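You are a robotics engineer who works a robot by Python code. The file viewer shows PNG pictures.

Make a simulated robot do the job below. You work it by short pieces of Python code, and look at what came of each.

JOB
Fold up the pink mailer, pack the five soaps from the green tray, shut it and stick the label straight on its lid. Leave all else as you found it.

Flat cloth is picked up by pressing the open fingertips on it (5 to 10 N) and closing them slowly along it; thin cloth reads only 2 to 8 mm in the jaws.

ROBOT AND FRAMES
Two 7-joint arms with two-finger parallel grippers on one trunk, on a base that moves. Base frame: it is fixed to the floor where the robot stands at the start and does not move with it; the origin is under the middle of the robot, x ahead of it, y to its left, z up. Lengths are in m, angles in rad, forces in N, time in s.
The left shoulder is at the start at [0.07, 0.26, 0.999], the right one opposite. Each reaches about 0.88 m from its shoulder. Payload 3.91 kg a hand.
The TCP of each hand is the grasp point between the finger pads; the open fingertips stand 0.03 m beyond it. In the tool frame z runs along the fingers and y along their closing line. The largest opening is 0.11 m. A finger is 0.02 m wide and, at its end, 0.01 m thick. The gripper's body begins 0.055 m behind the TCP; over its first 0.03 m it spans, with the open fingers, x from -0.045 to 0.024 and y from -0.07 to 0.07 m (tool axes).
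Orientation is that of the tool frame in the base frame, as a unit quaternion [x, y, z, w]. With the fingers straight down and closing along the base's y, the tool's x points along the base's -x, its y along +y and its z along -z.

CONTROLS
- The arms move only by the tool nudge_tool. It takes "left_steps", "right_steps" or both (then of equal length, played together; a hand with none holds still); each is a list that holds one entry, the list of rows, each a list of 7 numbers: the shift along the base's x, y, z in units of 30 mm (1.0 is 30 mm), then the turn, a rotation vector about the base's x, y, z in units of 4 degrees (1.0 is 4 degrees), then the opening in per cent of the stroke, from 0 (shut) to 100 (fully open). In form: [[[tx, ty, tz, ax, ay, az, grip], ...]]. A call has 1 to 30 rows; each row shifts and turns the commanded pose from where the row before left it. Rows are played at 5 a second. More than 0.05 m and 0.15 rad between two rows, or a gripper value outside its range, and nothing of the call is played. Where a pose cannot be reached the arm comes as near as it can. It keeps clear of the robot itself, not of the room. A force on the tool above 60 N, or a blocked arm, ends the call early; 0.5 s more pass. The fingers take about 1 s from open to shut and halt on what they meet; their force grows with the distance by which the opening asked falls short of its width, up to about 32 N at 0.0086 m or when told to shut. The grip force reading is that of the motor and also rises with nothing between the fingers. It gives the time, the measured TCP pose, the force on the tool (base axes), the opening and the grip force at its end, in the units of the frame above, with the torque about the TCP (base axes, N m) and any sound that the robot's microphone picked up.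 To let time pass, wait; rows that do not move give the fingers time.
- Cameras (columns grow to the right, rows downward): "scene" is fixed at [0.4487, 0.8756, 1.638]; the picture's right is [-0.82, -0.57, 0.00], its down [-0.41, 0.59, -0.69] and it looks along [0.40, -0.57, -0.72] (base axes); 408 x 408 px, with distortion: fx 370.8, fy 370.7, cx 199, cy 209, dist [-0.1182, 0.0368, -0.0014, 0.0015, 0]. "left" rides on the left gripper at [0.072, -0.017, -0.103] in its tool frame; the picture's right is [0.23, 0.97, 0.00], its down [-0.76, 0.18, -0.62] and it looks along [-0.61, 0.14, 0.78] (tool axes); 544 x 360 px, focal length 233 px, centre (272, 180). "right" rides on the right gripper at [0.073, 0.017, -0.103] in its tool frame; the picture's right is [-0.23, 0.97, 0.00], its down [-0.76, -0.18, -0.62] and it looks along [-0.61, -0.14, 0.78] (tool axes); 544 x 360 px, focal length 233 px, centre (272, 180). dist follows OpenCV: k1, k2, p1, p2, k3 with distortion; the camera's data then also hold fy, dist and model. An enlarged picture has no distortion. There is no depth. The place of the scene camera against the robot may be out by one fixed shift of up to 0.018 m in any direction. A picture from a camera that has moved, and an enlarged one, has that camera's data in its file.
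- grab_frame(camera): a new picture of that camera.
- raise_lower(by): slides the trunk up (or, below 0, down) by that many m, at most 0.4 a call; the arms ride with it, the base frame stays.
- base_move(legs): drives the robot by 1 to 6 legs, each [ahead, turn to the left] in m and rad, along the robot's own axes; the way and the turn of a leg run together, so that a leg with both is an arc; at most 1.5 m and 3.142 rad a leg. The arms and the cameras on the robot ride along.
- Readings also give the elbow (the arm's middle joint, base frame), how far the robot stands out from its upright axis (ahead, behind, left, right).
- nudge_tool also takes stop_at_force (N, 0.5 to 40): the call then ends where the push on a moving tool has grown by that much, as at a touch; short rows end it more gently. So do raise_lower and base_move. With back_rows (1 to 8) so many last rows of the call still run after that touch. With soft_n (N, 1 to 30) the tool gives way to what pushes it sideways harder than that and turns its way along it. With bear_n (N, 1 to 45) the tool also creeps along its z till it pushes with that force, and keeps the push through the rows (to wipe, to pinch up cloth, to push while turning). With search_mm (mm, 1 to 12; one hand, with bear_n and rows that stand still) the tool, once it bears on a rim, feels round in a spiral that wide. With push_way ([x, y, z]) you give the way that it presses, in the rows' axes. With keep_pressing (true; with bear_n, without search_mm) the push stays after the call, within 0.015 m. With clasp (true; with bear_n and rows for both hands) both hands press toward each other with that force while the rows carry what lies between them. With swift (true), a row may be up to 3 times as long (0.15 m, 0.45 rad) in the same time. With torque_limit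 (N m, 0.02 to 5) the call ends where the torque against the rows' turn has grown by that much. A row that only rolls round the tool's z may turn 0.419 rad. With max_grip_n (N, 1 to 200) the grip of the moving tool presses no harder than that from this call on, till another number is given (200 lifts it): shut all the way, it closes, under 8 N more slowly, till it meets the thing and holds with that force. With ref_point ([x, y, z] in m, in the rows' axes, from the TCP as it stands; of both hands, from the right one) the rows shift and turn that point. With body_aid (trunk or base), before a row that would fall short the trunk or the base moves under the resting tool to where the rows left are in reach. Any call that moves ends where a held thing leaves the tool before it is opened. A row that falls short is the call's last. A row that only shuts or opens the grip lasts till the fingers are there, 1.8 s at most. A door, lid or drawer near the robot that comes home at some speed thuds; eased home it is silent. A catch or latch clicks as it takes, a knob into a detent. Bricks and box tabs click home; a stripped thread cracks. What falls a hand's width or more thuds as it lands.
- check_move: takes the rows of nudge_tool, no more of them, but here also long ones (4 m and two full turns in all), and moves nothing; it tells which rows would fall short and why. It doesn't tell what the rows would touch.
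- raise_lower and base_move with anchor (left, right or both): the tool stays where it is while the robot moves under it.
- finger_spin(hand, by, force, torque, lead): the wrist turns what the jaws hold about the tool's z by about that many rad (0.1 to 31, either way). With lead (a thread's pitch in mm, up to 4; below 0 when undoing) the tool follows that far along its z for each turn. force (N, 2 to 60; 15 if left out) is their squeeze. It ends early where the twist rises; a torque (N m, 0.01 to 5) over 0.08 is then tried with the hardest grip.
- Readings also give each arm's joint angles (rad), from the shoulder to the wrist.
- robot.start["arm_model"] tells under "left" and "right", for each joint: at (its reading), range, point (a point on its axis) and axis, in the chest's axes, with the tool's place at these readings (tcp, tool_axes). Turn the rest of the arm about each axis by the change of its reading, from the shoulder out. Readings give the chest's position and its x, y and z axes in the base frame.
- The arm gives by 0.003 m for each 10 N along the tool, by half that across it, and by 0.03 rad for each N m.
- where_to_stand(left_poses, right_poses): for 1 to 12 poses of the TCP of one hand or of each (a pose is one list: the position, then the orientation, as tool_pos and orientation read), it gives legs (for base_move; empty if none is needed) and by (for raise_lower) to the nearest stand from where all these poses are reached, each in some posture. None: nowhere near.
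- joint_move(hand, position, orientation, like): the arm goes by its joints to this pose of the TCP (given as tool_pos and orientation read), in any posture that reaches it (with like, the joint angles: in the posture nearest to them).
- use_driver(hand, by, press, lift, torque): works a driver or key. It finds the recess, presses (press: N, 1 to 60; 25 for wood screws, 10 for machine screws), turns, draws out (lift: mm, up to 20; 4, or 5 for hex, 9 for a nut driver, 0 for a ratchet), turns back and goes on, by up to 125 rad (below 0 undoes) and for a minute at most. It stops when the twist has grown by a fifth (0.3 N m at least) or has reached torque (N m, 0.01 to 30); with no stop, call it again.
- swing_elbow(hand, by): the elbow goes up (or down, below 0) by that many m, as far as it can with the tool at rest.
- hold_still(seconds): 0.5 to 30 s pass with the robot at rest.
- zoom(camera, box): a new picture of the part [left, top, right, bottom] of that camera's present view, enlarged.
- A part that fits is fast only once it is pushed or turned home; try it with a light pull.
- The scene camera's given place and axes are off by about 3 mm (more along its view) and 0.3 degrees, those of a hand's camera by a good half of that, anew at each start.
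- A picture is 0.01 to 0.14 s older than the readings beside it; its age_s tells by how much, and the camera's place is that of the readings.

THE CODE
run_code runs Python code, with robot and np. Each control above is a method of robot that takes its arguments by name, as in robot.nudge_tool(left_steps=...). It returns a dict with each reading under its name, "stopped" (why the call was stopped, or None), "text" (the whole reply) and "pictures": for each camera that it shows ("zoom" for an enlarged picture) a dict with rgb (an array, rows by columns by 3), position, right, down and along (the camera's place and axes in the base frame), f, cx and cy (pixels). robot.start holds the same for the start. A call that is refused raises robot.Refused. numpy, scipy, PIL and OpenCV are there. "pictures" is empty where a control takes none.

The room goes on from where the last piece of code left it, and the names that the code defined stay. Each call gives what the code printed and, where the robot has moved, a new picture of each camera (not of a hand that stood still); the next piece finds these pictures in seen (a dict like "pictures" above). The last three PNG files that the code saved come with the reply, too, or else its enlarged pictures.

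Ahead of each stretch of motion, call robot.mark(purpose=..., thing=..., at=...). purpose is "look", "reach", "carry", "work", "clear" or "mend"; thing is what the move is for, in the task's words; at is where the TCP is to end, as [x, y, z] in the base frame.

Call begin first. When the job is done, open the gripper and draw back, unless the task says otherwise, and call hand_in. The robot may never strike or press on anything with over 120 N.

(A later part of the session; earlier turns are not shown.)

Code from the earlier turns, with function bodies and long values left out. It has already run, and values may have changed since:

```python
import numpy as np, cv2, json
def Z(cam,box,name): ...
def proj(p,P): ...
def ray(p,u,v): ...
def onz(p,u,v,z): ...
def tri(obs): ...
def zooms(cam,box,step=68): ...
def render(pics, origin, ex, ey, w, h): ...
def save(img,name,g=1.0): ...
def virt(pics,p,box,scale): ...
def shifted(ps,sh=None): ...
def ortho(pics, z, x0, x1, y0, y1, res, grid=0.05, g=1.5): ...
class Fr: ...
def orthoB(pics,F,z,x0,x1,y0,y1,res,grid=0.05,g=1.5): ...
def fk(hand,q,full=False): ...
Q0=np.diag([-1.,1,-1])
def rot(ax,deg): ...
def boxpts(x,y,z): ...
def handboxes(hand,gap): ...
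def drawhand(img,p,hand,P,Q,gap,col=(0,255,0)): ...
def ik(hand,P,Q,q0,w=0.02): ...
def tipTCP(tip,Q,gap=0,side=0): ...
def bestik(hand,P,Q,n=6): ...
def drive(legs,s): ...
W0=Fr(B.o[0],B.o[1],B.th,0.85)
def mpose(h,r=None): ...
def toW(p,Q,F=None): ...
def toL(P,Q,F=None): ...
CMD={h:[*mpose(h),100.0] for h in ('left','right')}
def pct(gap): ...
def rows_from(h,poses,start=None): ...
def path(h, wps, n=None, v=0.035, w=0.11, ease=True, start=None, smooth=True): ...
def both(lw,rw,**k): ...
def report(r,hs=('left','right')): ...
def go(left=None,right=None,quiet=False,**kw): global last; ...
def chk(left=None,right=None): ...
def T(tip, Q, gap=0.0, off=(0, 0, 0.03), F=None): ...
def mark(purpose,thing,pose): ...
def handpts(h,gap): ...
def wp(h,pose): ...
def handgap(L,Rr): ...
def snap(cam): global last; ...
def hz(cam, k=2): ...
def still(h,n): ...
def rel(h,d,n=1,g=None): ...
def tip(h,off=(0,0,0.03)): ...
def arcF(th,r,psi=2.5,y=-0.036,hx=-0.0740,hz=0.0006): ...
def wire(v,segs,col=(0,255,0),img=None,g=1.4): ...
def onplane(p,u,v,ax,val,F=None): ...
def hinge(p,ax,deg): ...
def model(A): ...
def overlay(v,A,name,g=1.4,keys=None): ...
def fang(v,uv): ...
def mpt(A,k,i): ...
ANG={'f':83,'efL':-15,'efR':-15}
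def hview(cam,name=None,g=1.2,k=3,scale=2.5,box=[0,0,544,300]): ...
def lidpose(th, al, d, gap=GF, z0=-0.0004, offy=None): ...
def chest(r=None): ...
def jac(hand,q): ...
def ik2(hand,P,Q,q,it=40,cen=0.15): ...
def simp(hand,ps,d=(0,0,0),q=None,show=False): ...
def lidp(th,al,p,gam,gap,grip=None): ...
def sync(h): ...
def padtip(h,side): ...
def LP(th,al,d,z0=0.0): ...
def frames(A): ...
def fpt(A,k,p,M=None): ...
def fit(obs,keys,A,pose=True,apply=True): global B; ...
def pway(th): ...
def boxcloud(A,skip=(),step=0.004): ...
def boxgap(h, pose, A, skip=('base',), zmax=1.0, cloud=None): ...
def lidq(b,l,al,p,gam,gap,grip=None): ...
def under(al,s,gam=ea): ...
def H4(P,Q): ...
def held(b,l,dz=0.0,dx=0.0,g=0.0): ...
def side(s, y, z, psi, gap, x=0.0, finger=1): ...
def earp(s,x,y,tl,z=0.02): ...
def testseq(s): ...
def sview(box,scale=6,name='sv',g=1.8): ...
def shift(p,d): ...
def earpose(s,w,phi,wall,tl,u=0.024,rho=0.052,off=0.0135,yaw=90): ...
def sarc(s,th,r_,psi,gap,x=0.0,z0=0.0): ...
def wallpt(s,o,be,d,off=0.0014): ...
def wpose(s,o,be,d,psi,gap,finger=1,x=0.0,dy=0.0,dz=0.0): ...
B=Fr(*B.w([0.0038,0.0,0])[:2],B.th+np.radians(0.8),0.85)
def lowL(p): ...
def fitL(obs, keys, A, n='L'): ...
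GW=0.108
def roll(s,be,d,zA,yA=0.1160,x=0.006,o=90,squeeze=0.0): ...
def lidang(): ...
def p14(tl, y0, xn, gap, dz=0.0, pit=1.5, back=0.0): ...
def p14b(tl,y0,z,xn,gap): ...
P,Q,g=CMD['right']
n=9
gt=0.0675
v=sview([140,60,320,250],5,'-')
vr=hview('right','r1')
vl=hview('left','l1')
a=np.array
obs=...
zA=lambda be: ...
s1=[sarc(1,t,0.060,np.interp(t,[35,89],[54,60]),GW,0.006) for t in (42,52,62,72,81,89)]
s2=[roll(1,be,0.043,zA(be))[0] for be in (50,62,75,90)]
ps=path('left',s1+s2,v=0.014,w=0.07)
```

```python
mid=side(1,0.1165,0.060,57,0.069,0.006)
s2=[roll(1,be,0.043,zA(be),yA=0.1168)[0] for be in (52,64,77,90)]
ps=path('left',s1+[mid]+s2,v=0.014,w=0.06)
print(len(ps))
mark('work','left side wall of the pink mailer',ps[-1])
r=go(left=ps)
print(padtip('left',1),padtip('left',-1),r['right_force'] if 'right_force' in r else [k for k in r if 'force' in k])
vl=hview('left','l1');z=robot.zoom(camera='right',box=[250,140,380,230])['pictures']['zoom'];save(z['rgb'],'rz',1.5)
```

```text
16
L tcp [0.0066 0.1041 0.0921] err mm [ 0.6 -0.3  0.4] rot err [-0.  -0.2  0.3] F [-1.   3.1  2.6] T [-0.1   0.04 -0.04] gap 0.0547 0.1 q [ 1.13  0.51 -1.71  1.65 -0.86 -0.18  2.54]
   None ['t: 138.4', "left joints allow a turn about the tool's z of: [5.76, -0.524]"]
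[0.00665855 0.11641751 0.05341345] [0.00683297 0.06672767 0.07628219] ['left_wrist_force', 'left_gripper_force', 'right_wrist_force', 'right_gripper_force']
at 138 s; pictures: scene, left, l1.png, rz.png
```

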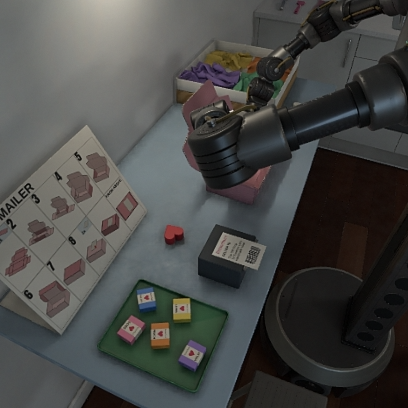

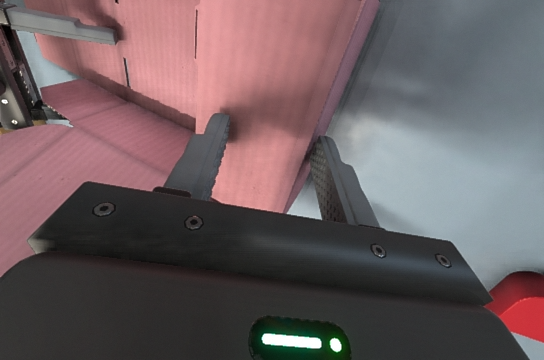

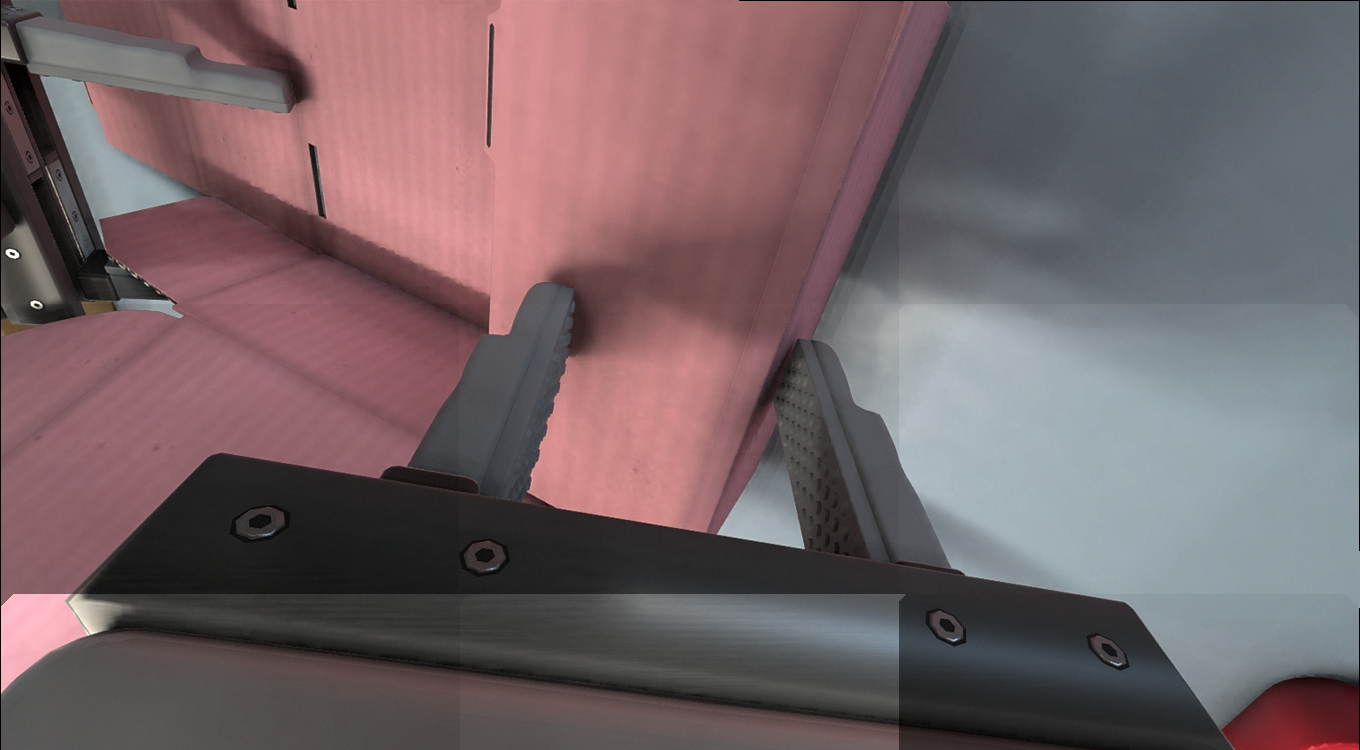

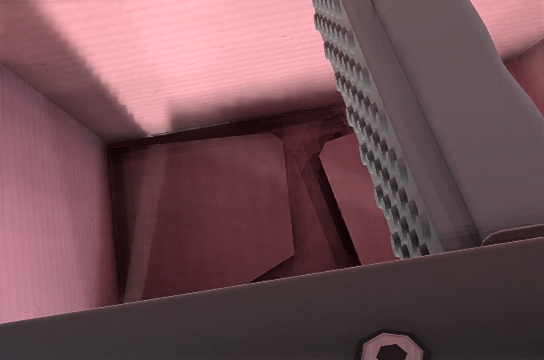

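```python
v=sview([190,130,290,215],6,'-');ANG.update(oL=90,sL=45,iL=45,efL=90,ebL=90)
save(v['rgb'],'s1',1.8);overlay(v,ANG,'o1',keys=['f','oL','iL','sL','efL','efR','base'])
vr=hview('right','-',scale=6,box=[240,130,440,240]);overlay(vr,ANG,'o2',keys=['f','oL','efL','ebL','b'],g=1.8)
```

```text
at 138 s; pictures: s1.png, o1.png, o2.png
```

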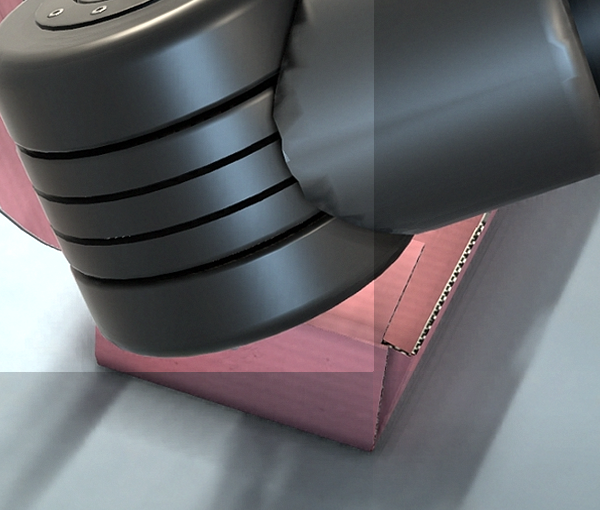

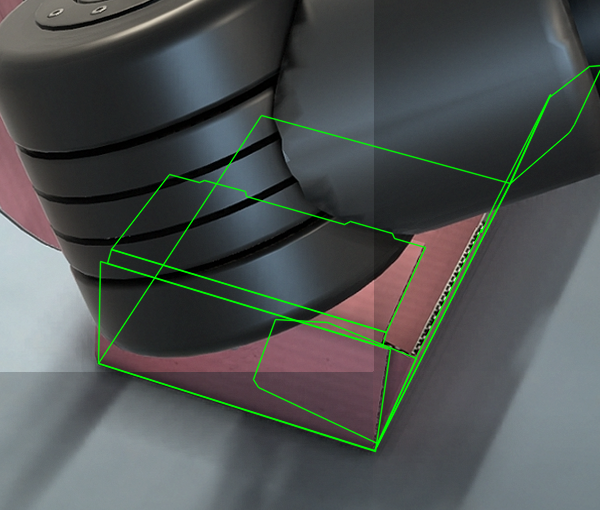

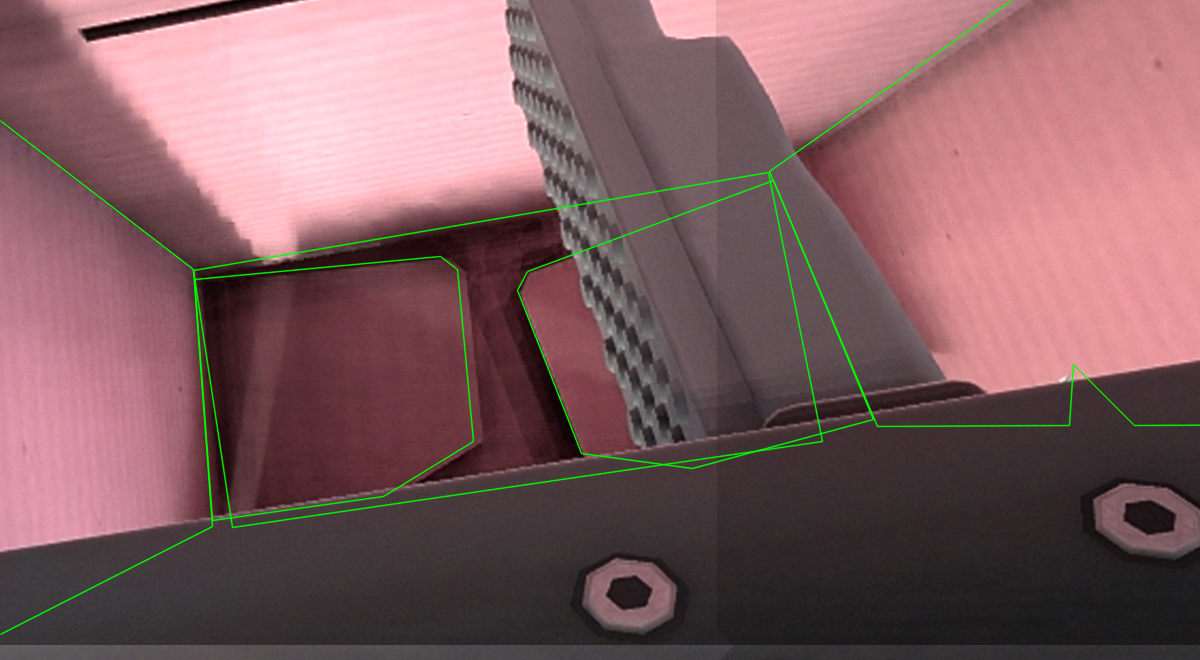

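```python
s3=[roll(1,be,0.043,zA(be),yA=0.1168)[0] for be in (100,110,120,130,140,150)]
ps=path('left',s3,n=10,ease=False)
print(len(ps),simp('left',ps)[:2])
mark('work','left side wall of the pink mailer',ps[-1])
r=go(left=ps,stop_at_force=10)
print(padtip('left',1),padtip('left',-1),r['right_wrist_force'])
v=sview([190,130,290,215],6,'-');save(v['rgb'],'s1',1.8)
vl=hview('left','l1');vr=hview('right','r1',g=1.8,scale=6,box=[240,130,440,240])
```

```text
10 (np.float64(0.0), np.float64(0.229))
L tcp [0.0064 0.101  0.0771] err mm [ 0.4 -2.8 13.8] rot err [-1.6 -0.3  0.2] F [0.4 3.9 0.6] T [0.07 0.05 0.04] gap 0.0344 10.0 q [ 1.21  0.31 -1.81  1.57 -1.1  -0.3   2.75]
   stopped in row 10 (left hand): the force on the tool changed by as much as was asked; the commanded pose now lies on the row's line, as far along as the tool got ['t: 140.9', "left joints allow a turn about the tool's z of: [6.109, -0.349]", "stopped in row 10 (left hand): the force on the tool changed by as much as was asked; the commanded pose now lies on the row's line, as far along as the tool got"]
[0.00657981 0.11457084 0.04529685] [0.00665498 0.08040638 0.04931476] [3.4, -2.0, 12.5]
at 141 s; pictures: scene, left, s1.png, l1.png, r1.png
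```

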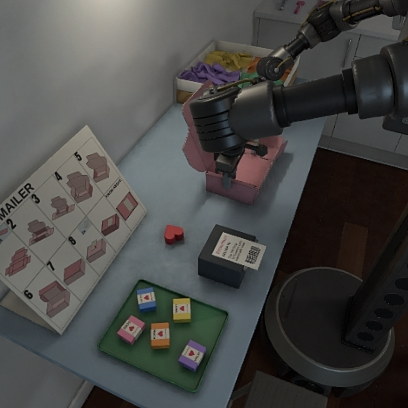

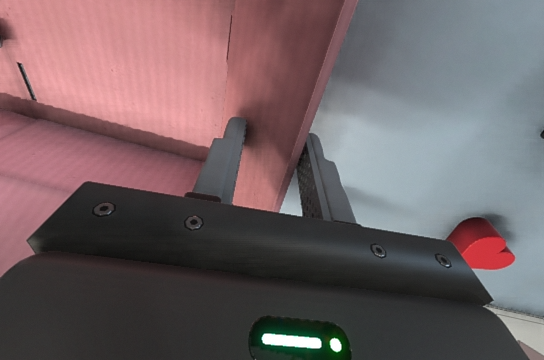

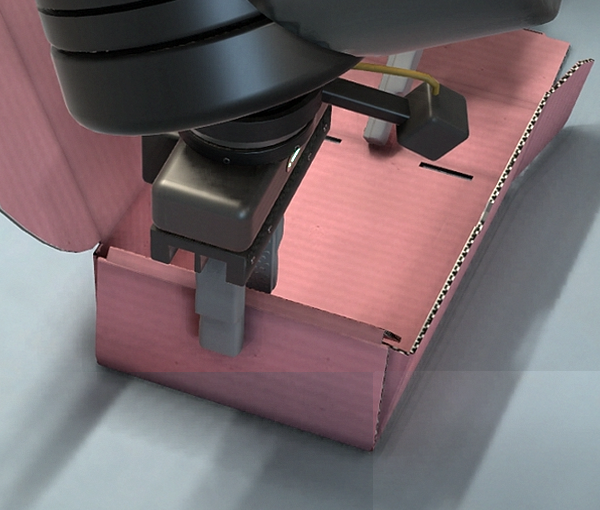

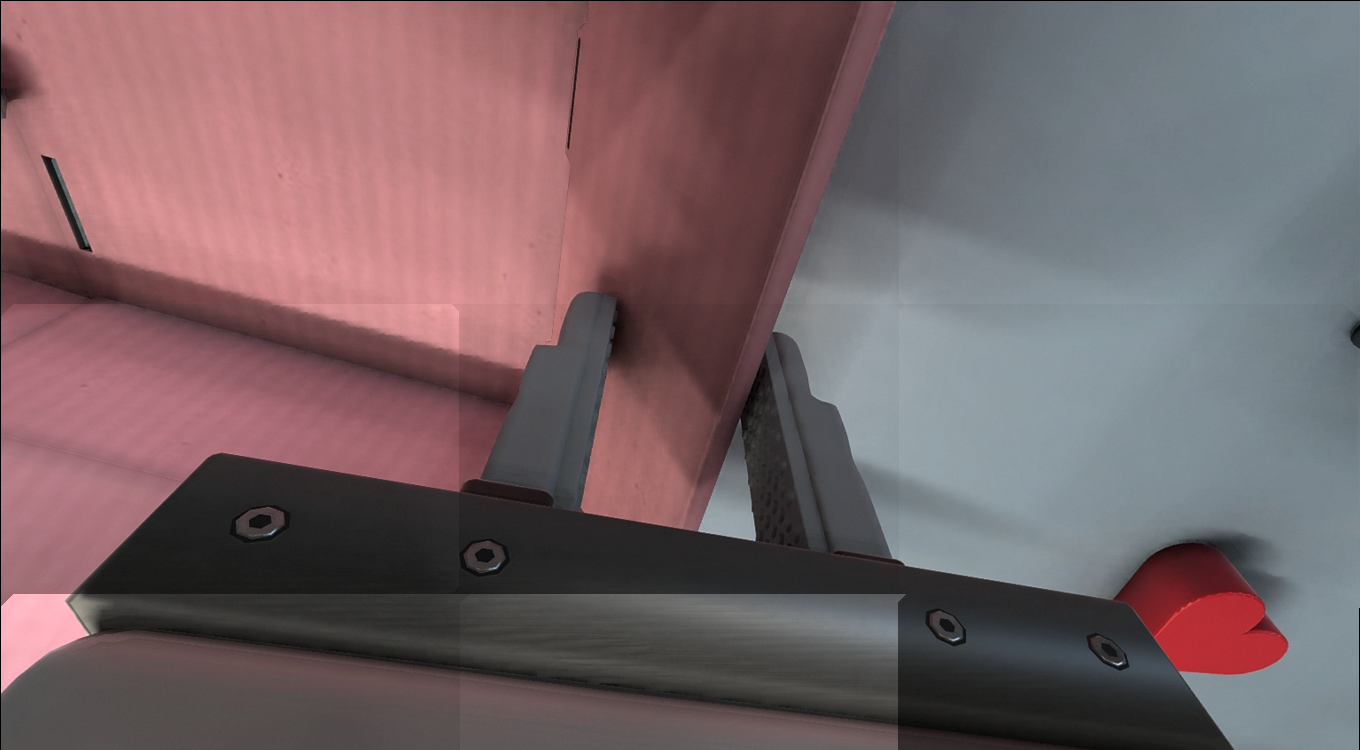

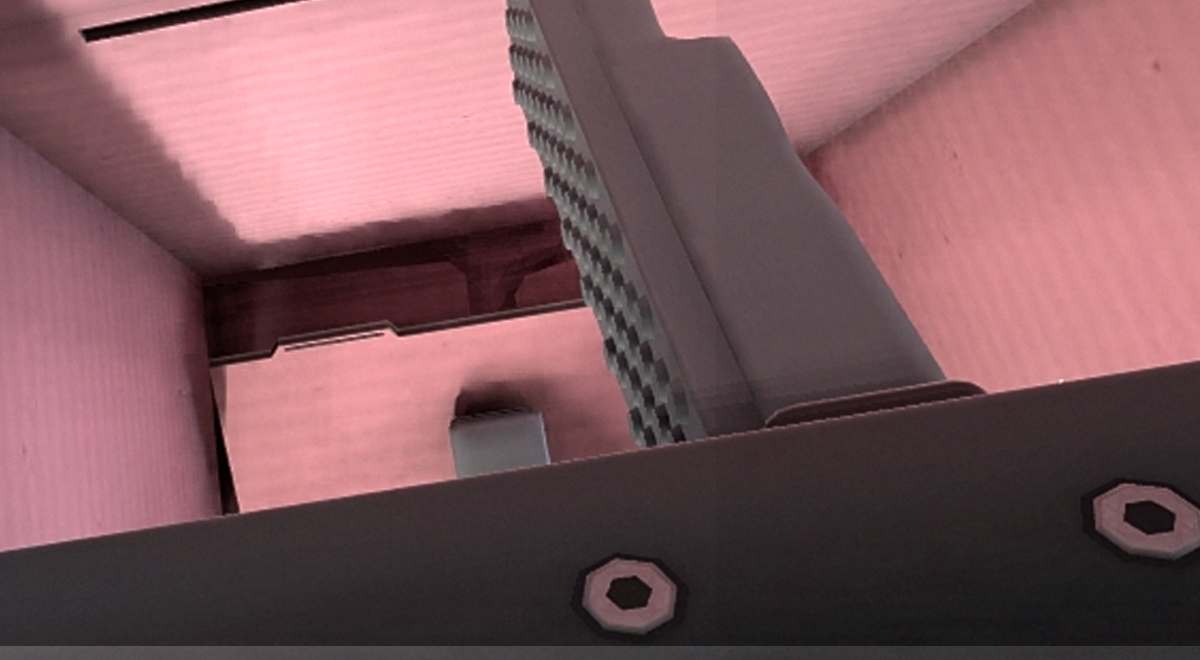

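```python
sync('left');CMD['left'][2]=pct(0.0315)
wps=[side(1,0.1166,0.038,5,0.0245,0.006),side(1,0.1166,0.033,2.5,0.0165,0.006),side(1,0.1166,0.030,0.5,0.0095,0.006),side(1,0.1150,0.028,0,0.0055,0.006)]
ps=path('left',wps,n=10,ease=False);ps+=[ps[-1]]*2
print(simp('left',ps)[:2])
mark('work','left side wall of the pink mailer',ps[-1])
r=go(left=ps)
print(padtip('left',1),padtip('left',-1),r['right_wrist_force'])
v=sview([190,130,290,215],6,'-');save(v['rgb'],'s1',1.8)
vl=hview('left','l1');vr=hview('right','r1',g=1.8,scale=6,box=[240,130,440,240])
```

```text
(np.float64(0.0), np.float64(0.193))
L tcp [0.0076 0.108  0.0706] err mm [ 1.6 -4.3 12.6] rot err [-0.9 -0.3 -0.2] F [-3.1  0.3 26.8] T [-0.31  0.04 -0.05] gap 0.0165 25.5 q [ 1.21  0.25 -1.83  1.5  -1.18 -0.32  2.78]
   None ['t: 143.9', "left joints allow a turn about the tool's z of: [6.109, -0.349]"]
[0.0077541  0.1157544  0.04046858] [0.0076907  0.09925676 0.04074018] [3.0, -0.1, 15.4]
at 145 s; pictures: scene, left, s1.png, l1.png, r1.png
```

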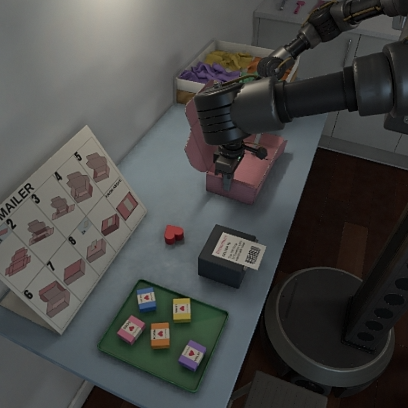

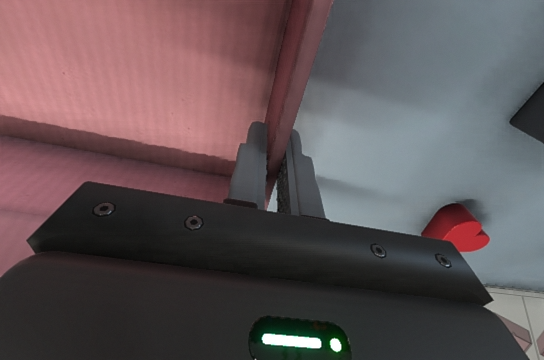

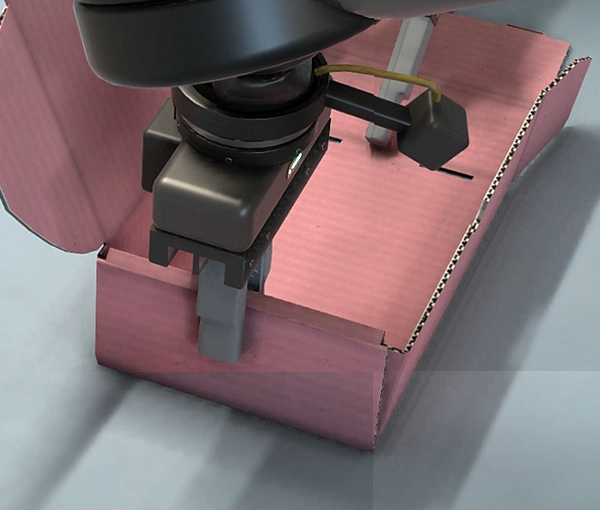

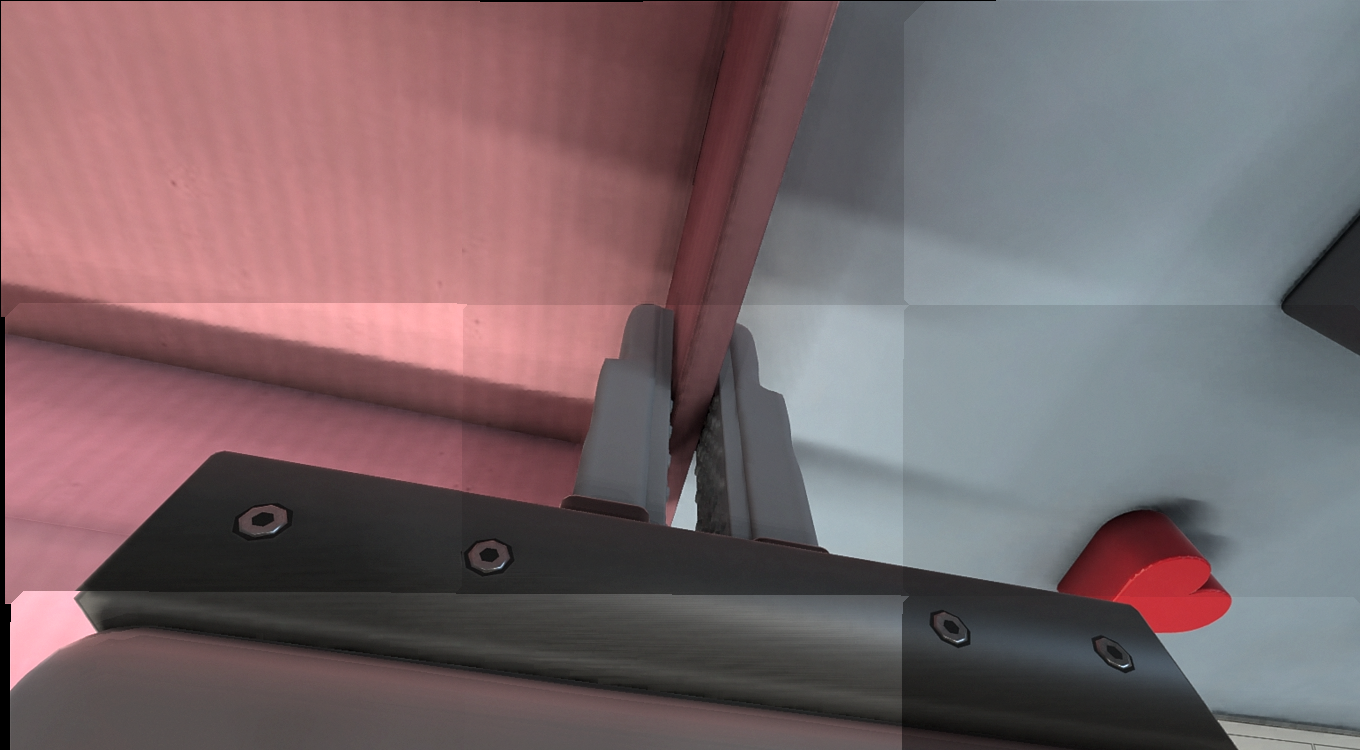

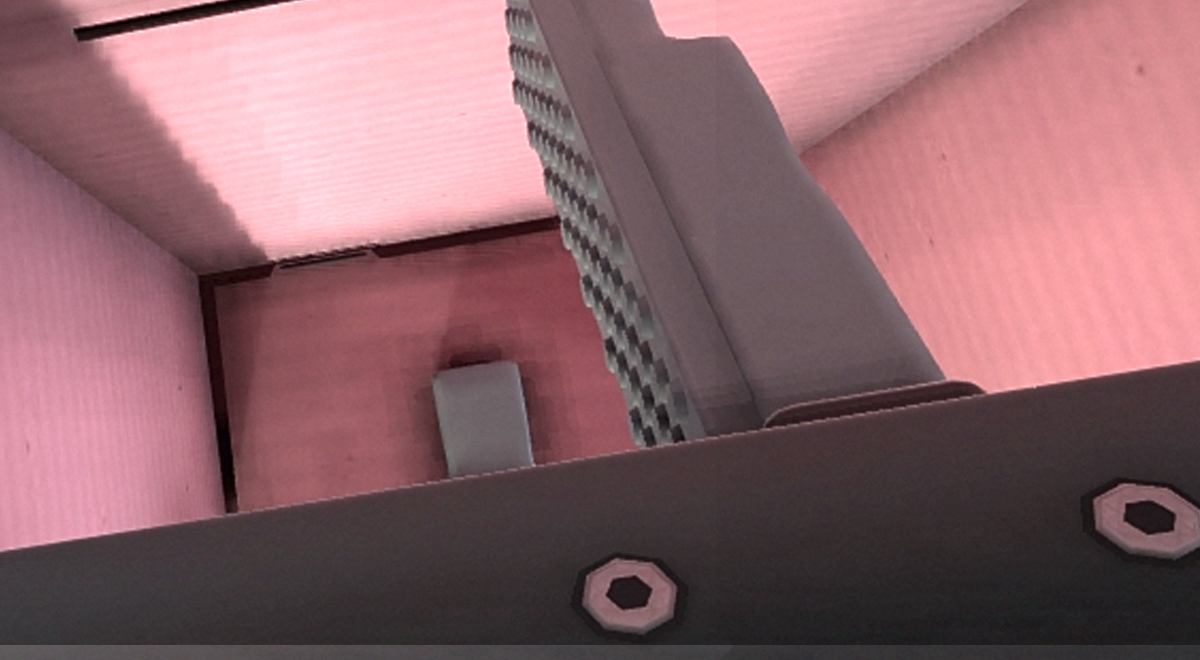

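```python
ps=rel('left',(0,0,0.0135),n=4,g=0.0);ps+=[ps[-1]]*2
mark('work','left side wall of the pink mailer',ps[-1])
r=go(left=ps)
print(padtip('left',1),padtip('left',-1),r['right_wrist_force'])
v=sview([190,130,290,215],6,'-');save(v['rgb'],'s1',1.8)
vl=hview('left','l1');vr=hview('right','r1',g=1.8,scale=6,box=[240,130,440,240])
```

```text
L tcp [0.0079 0.1105 0.0715] err mm [ 1.9 -1.8  0. ] rot err [ 0.2 -0.2 -0.1] F [-0.3 -0.1 -2.2] T [ 0.33 -0.13  0.01] gap 0.0083 19.4 q [ 1.22  0.24 -1.83  1.51 -1.2  -0.32  2.8 ]
   None ['t: 146.3', "left joints allow a turn about the tool's z of: [6.109, -0.349]"]
[0.00806335 0.11473764 0.04151558] [0.00804838 0.10643771 0.04148538] [0.7, 0.0, 13.9]
at 146 s; pictures: scene, left, s1.png, l1.png, r1.png
```

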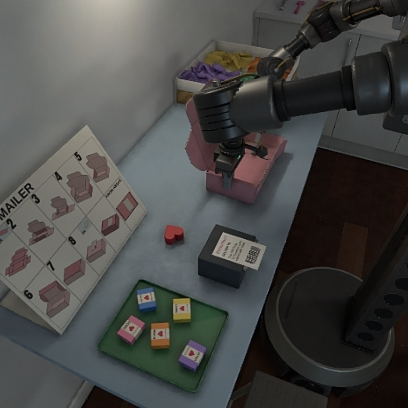

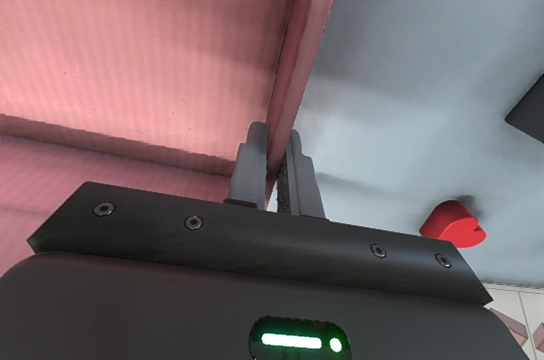

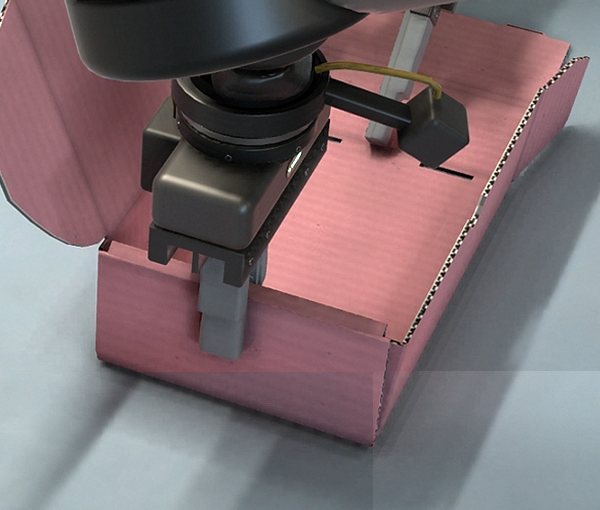

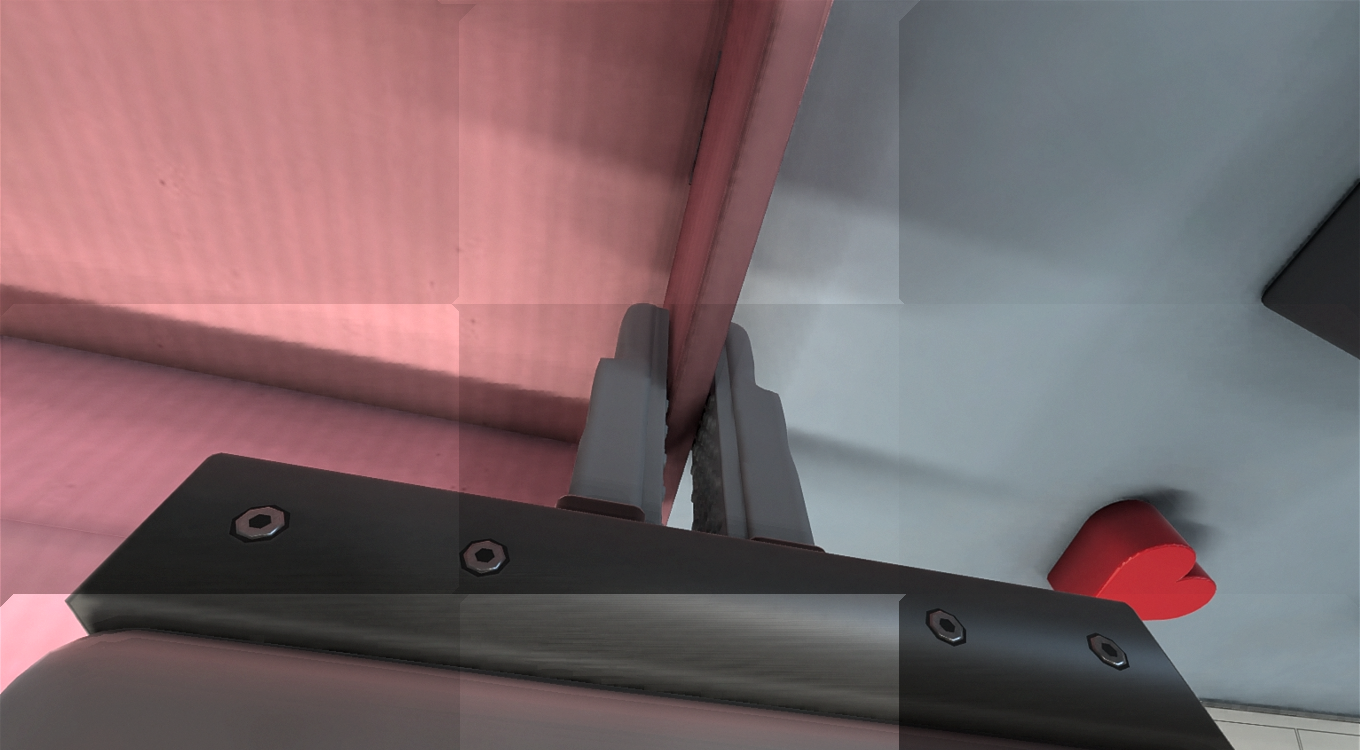

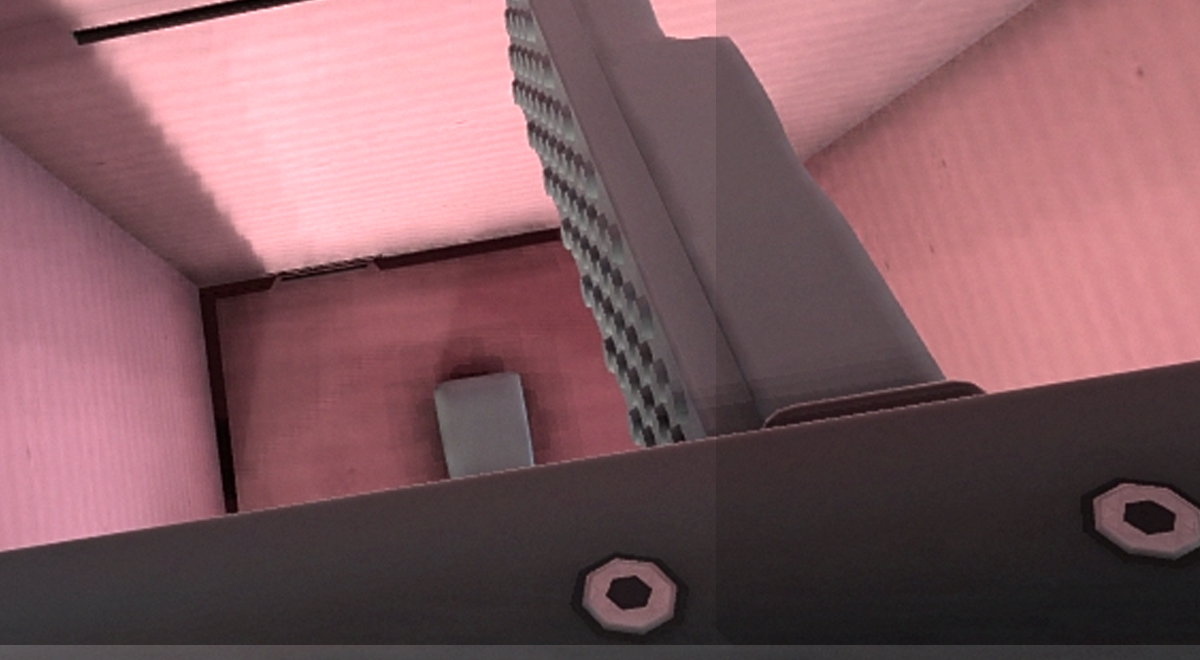

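```python
ps=rel('left',(0,0,-0.028),n=10,g=0.0)
mark('work','left side wall of the pink mailer',ps[-1])
r=go(left=ps,max_grip_n=14,stop_at_force=38)
print(r['text'][-400:])
print(padtip('left',1),padtip('left',-1),r['right_wrist_force'])
v=sview([190,130,290,215],6,'-');save(v['rgb'],'s1',1.8)
vr=hview('right','r1',g=1.8,scale=6,box=[240,130,440,240])
```

```text
L tcp [0.0079 0.1118 0.056 ] err mm [ 1.9 -0.4 12.5] rot err [-0.  -0.3 -0.2] F [-1.4  5.3 30. ] T [ 0.26  0.04 -0.03] gap 0.0089 20.8 q [ 1.2   0.23 -1.86  1.46 -1.16 -0.32  2.76]
   None ['t: 148.7', "left joints allow a turn about the tool's z of: [6.109, -0.349]"]
, 1.281, -0.443, 0.297, 0.649]
right_elbow: [0.8212, -0.3967, 1.2162]
left joints allow a turn about the tool's z of: [6.109, -0.349]
trunk travel left (down, up): [-0.921, 0.019]
robot x, y, heading: [0.3991, -0.0379, 0.197]
stands out: [0.552, 0.284, 0.394, 0.511]
chest position: [0.3952, -0.0371, 1.4116]
chest axes: [[0.9807, 0.1953, 0.0033], [-0.1953, 0.9807, -0.0002], [-0.0033, -0.0004, 1.0]]
[0.00805426 0.11624503 0.02599824] [0.00802039 0.1073451  0.02600284] [4.3, -0.9, 16.0]
at 149 s; pictures: scene, left, s1.png, r1.png
```

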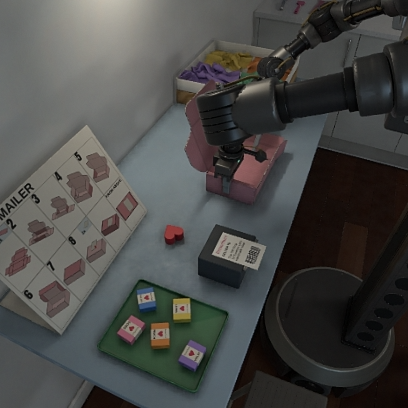

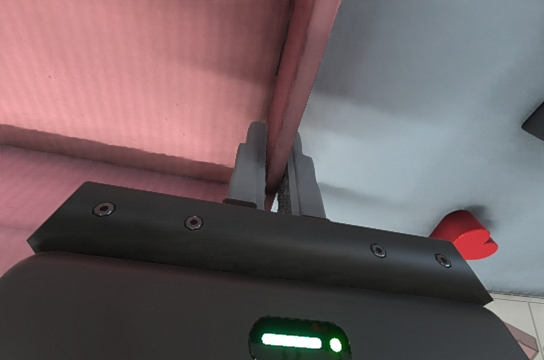

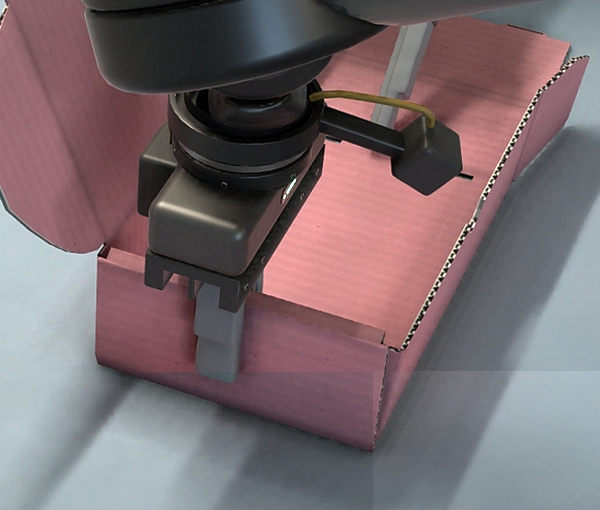

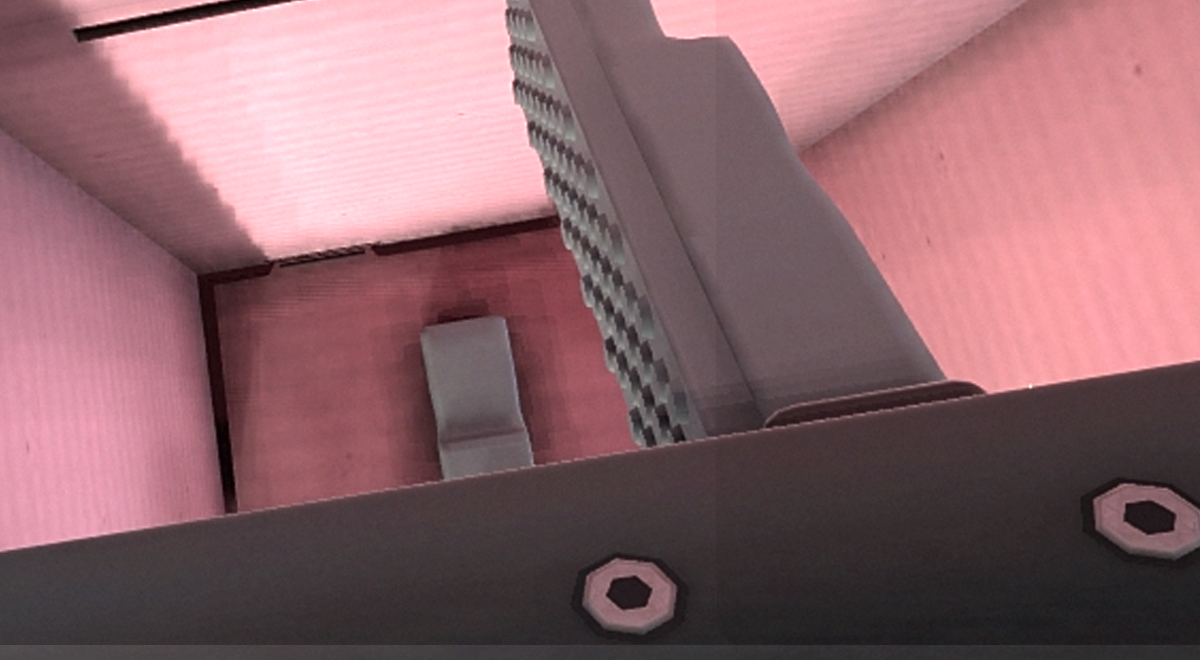

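```python
z=robot.zoom(camera='left',box=[250,0,350,100])['pictures']['zoom'];save(z['rgb'],'lz',2.2);zl=z
z=robot.zoom(camera='right',box=[265,155,335,200])['pictures']['zoom'];zr=z
save(cv2.resize(z['rgb'],None,fx=2,fy=2,interpolation=cv2.INTER_CUBIC),'rz',2.2)
v=sview([200,165,265,210],6,'-');save(cv2.resize(v['rgb'],None,fx=3,fy=3,interpolation=cv2.INTER_CUBIC),'s1',1.8)
print(zl['rgb'].shape,zr['rgb'].shape,B.l(zl['position']),B.l(zr['position']))
```

```text
(360, 544, 3) (360, 544, 3) [-0.06474175  0.09252973  0.1599    ] [ 0.02801389 -0.25559946  0.0504    ]
at 149 s; pictures: lz.png, rz.png, s1.png
```

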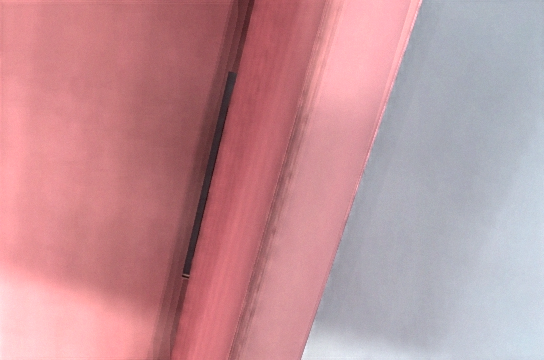

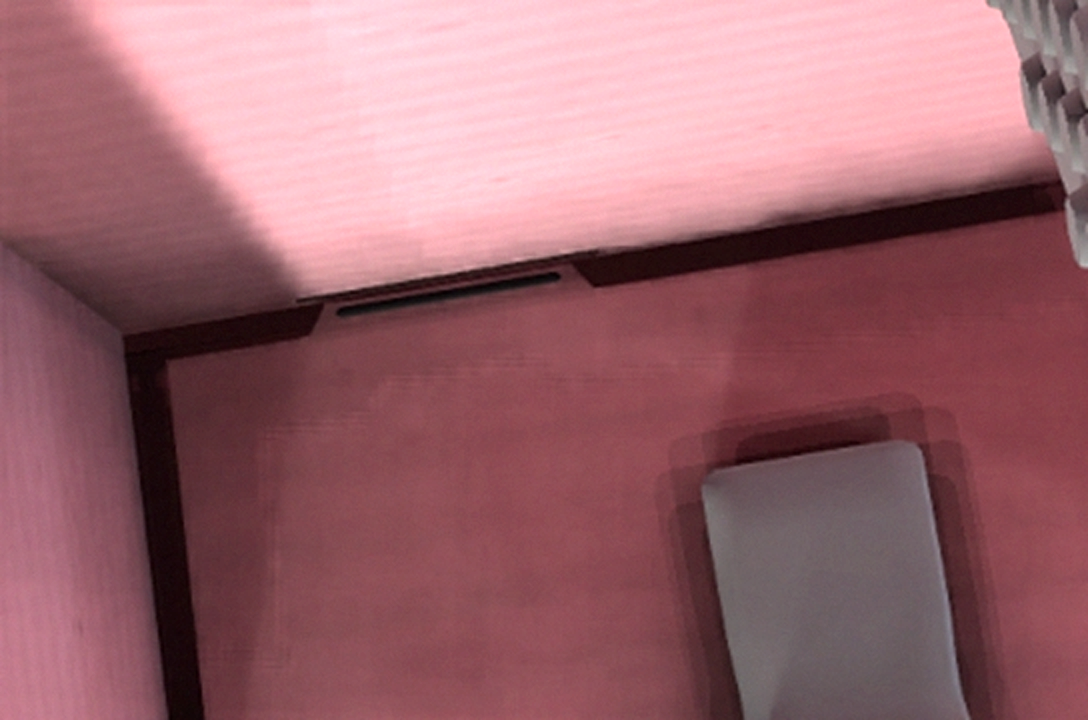

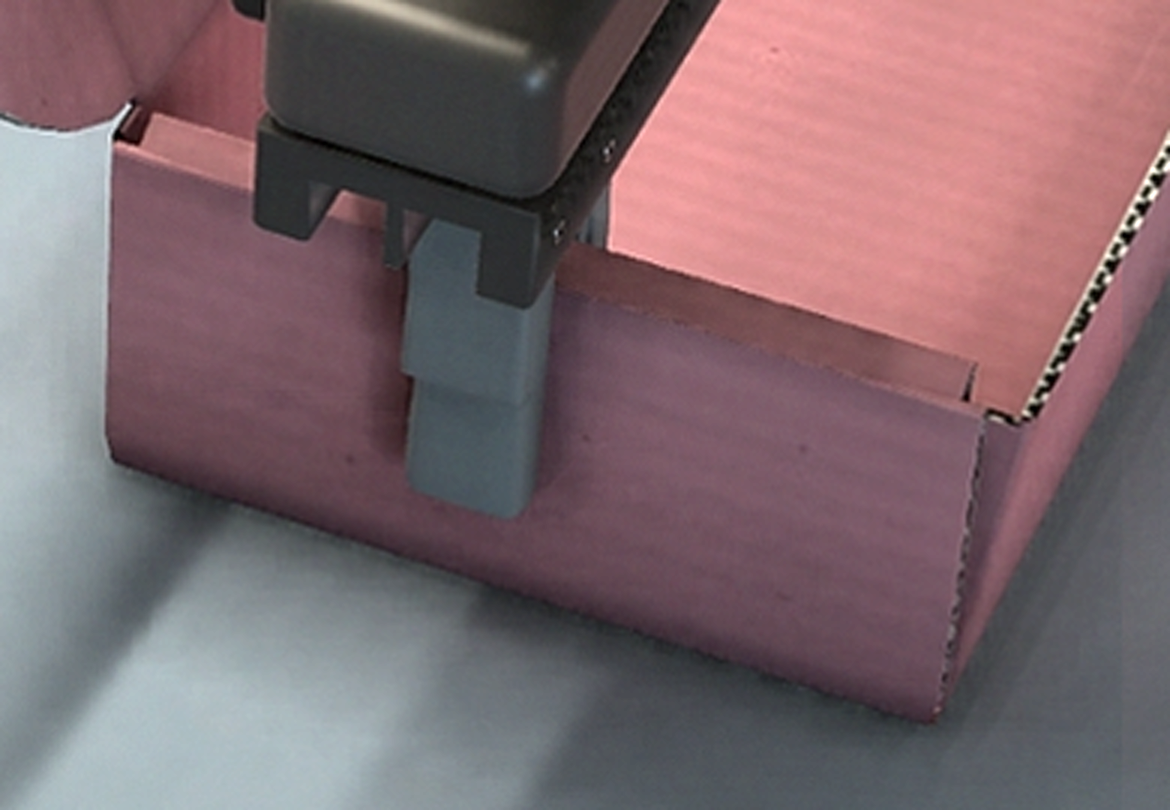

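```python
def palm(s,th,zc,xc=0.008,yc=0.1118,psi=0.0,g=0.0,lev=0.024):
    Q=rot('x',-s*psi)@rot('y',-th)@Q0
    P,Qw,_=T([xc,s*yc,zc],Q,0.0,(0,0,0.03-lev));return (P,Qw,g)
A2=dict(ANG,f=85,oL=90,sL=90,iL=90,efL=90,ebL=90)
for th,zc in ((0,0.05),(12,0.046),(24,0.042),(35,0.038)):
    p=palm(1,th,zc)
    print(th,'tip',B.l(p[0]+p[1]@[0,0,0.03]).round(4),'palm',B.l(p[0]+p[1]@[0.024,0,-0.055]).round(4),boxgap('left',(p[0],p[1],9),A2,skip=('base','oL','sL','iL','efL','ebL')),simp('left',[p])[:2])
print(B.l(CMD['left'][0]))
```

```text
0 tip [0.008  0.1118 0.026 ] palm [-0.016   0.1118  0.111 ] (48, 9) (np.float64(0.0), np.float64(0.226))
12 tip [0.013  0.1118 0.0225] palm [-0.0282  0.1118  0.1007] (53, 4) (np.float64(0.0), np.float64(0.258))
24 tip [0.0178 0.1118 0.0201] palm [-0.0387  0.1118  0.088 ] (36, 11) (np.float64(0.0), np.float64(0.369))
35 tip [0.0218 0.1118 0.0183] palm [-0.0466  0.1118  0.0742] (20, 11) (np.float64(0.0), np.float64(0.613))
[0.006   0.11225 0.0435 ]
at 149 s; pictures: none, as the robot has not moved
```

```python
wps=[palm(1,th,zc-0.005,xc=0.007,yc=0.1122,psi=-1.0*th/35) for th,zc in ((6,0.049),(15,0.046),(25,0.043),(35,0.040))]
ps=path('left',wps,n=8,ease=False)
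mark('work','left side wall of the pink mailer',ps[-1])
r=go(left=ps,max_grip_n=8)
print(padtip('left',1),padtip('left',-1),tip('left',(0.024,0,-0.055)))
if not r['stopped']:
    r=go(left=still('left',5),bear_n=36,push_way=[0,0,-1])
    print(padtip('left',1),padtip('left',-1),tip('left',(0.024,0,-0.055)),r['right_wrist_force'])
z=robot.zoom(camera='right',box=[265,155,335,200])['pictures']['zoom'];zr=z
save(cv2.resize(z['rgb'],None,fx=2,fy=2,interpolation=cv2.INTER_CUBIC),'rz',2.2)
v=sview([190,130,290,215],6,'-');save(v['rgb'],'s1',1.8)
```

```text
L tcp [0.0026 0.111  0.0486] err mm [-0.9 -1.1  8.7] rot err [-0.8  0.2 -0.7] F [-4.6  3.9 19.8] T [-0.18  0.36 -0.25] gap 0.0084 19.8 q [ 0.98  0.36 -1.86  1.76 -0.77 -1.19  2.55]
   None ['t: 151.0', "left joints allow a turn about the tool's z of: [6.283, -3.316]"]
[0.01981164 0.11508963 0.02398144] [0.01971531 0.10669022 0.02395654] [-0.04846317  0.11150611  0.08005593]
L tcp [0.0028 0.1095 0.045 ] err mm [-0.8 -2.6  5.1] rot err [-0.8 -0.6 -0.6] F [-3.9  6.  30.1] T [-0.18  0.16 -0.23] gap 0.009 20.9 q [ 1.    0.36 -1.91  1.74 -0.69 -1.19  2.53]
   None ['t: 152.2', "left joints allow a turn about the tool's z of: [6.283, -3.316]"]
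[0.02030298 0.11386531 0.02063926] [0.02020511 0.10486591 0.02060628] [-0.04878823  0.10991464  0.07570328] [4.1, -0.1, 14.8]
at 152 s; pictures: scene, left, rz.png, s1.png
```

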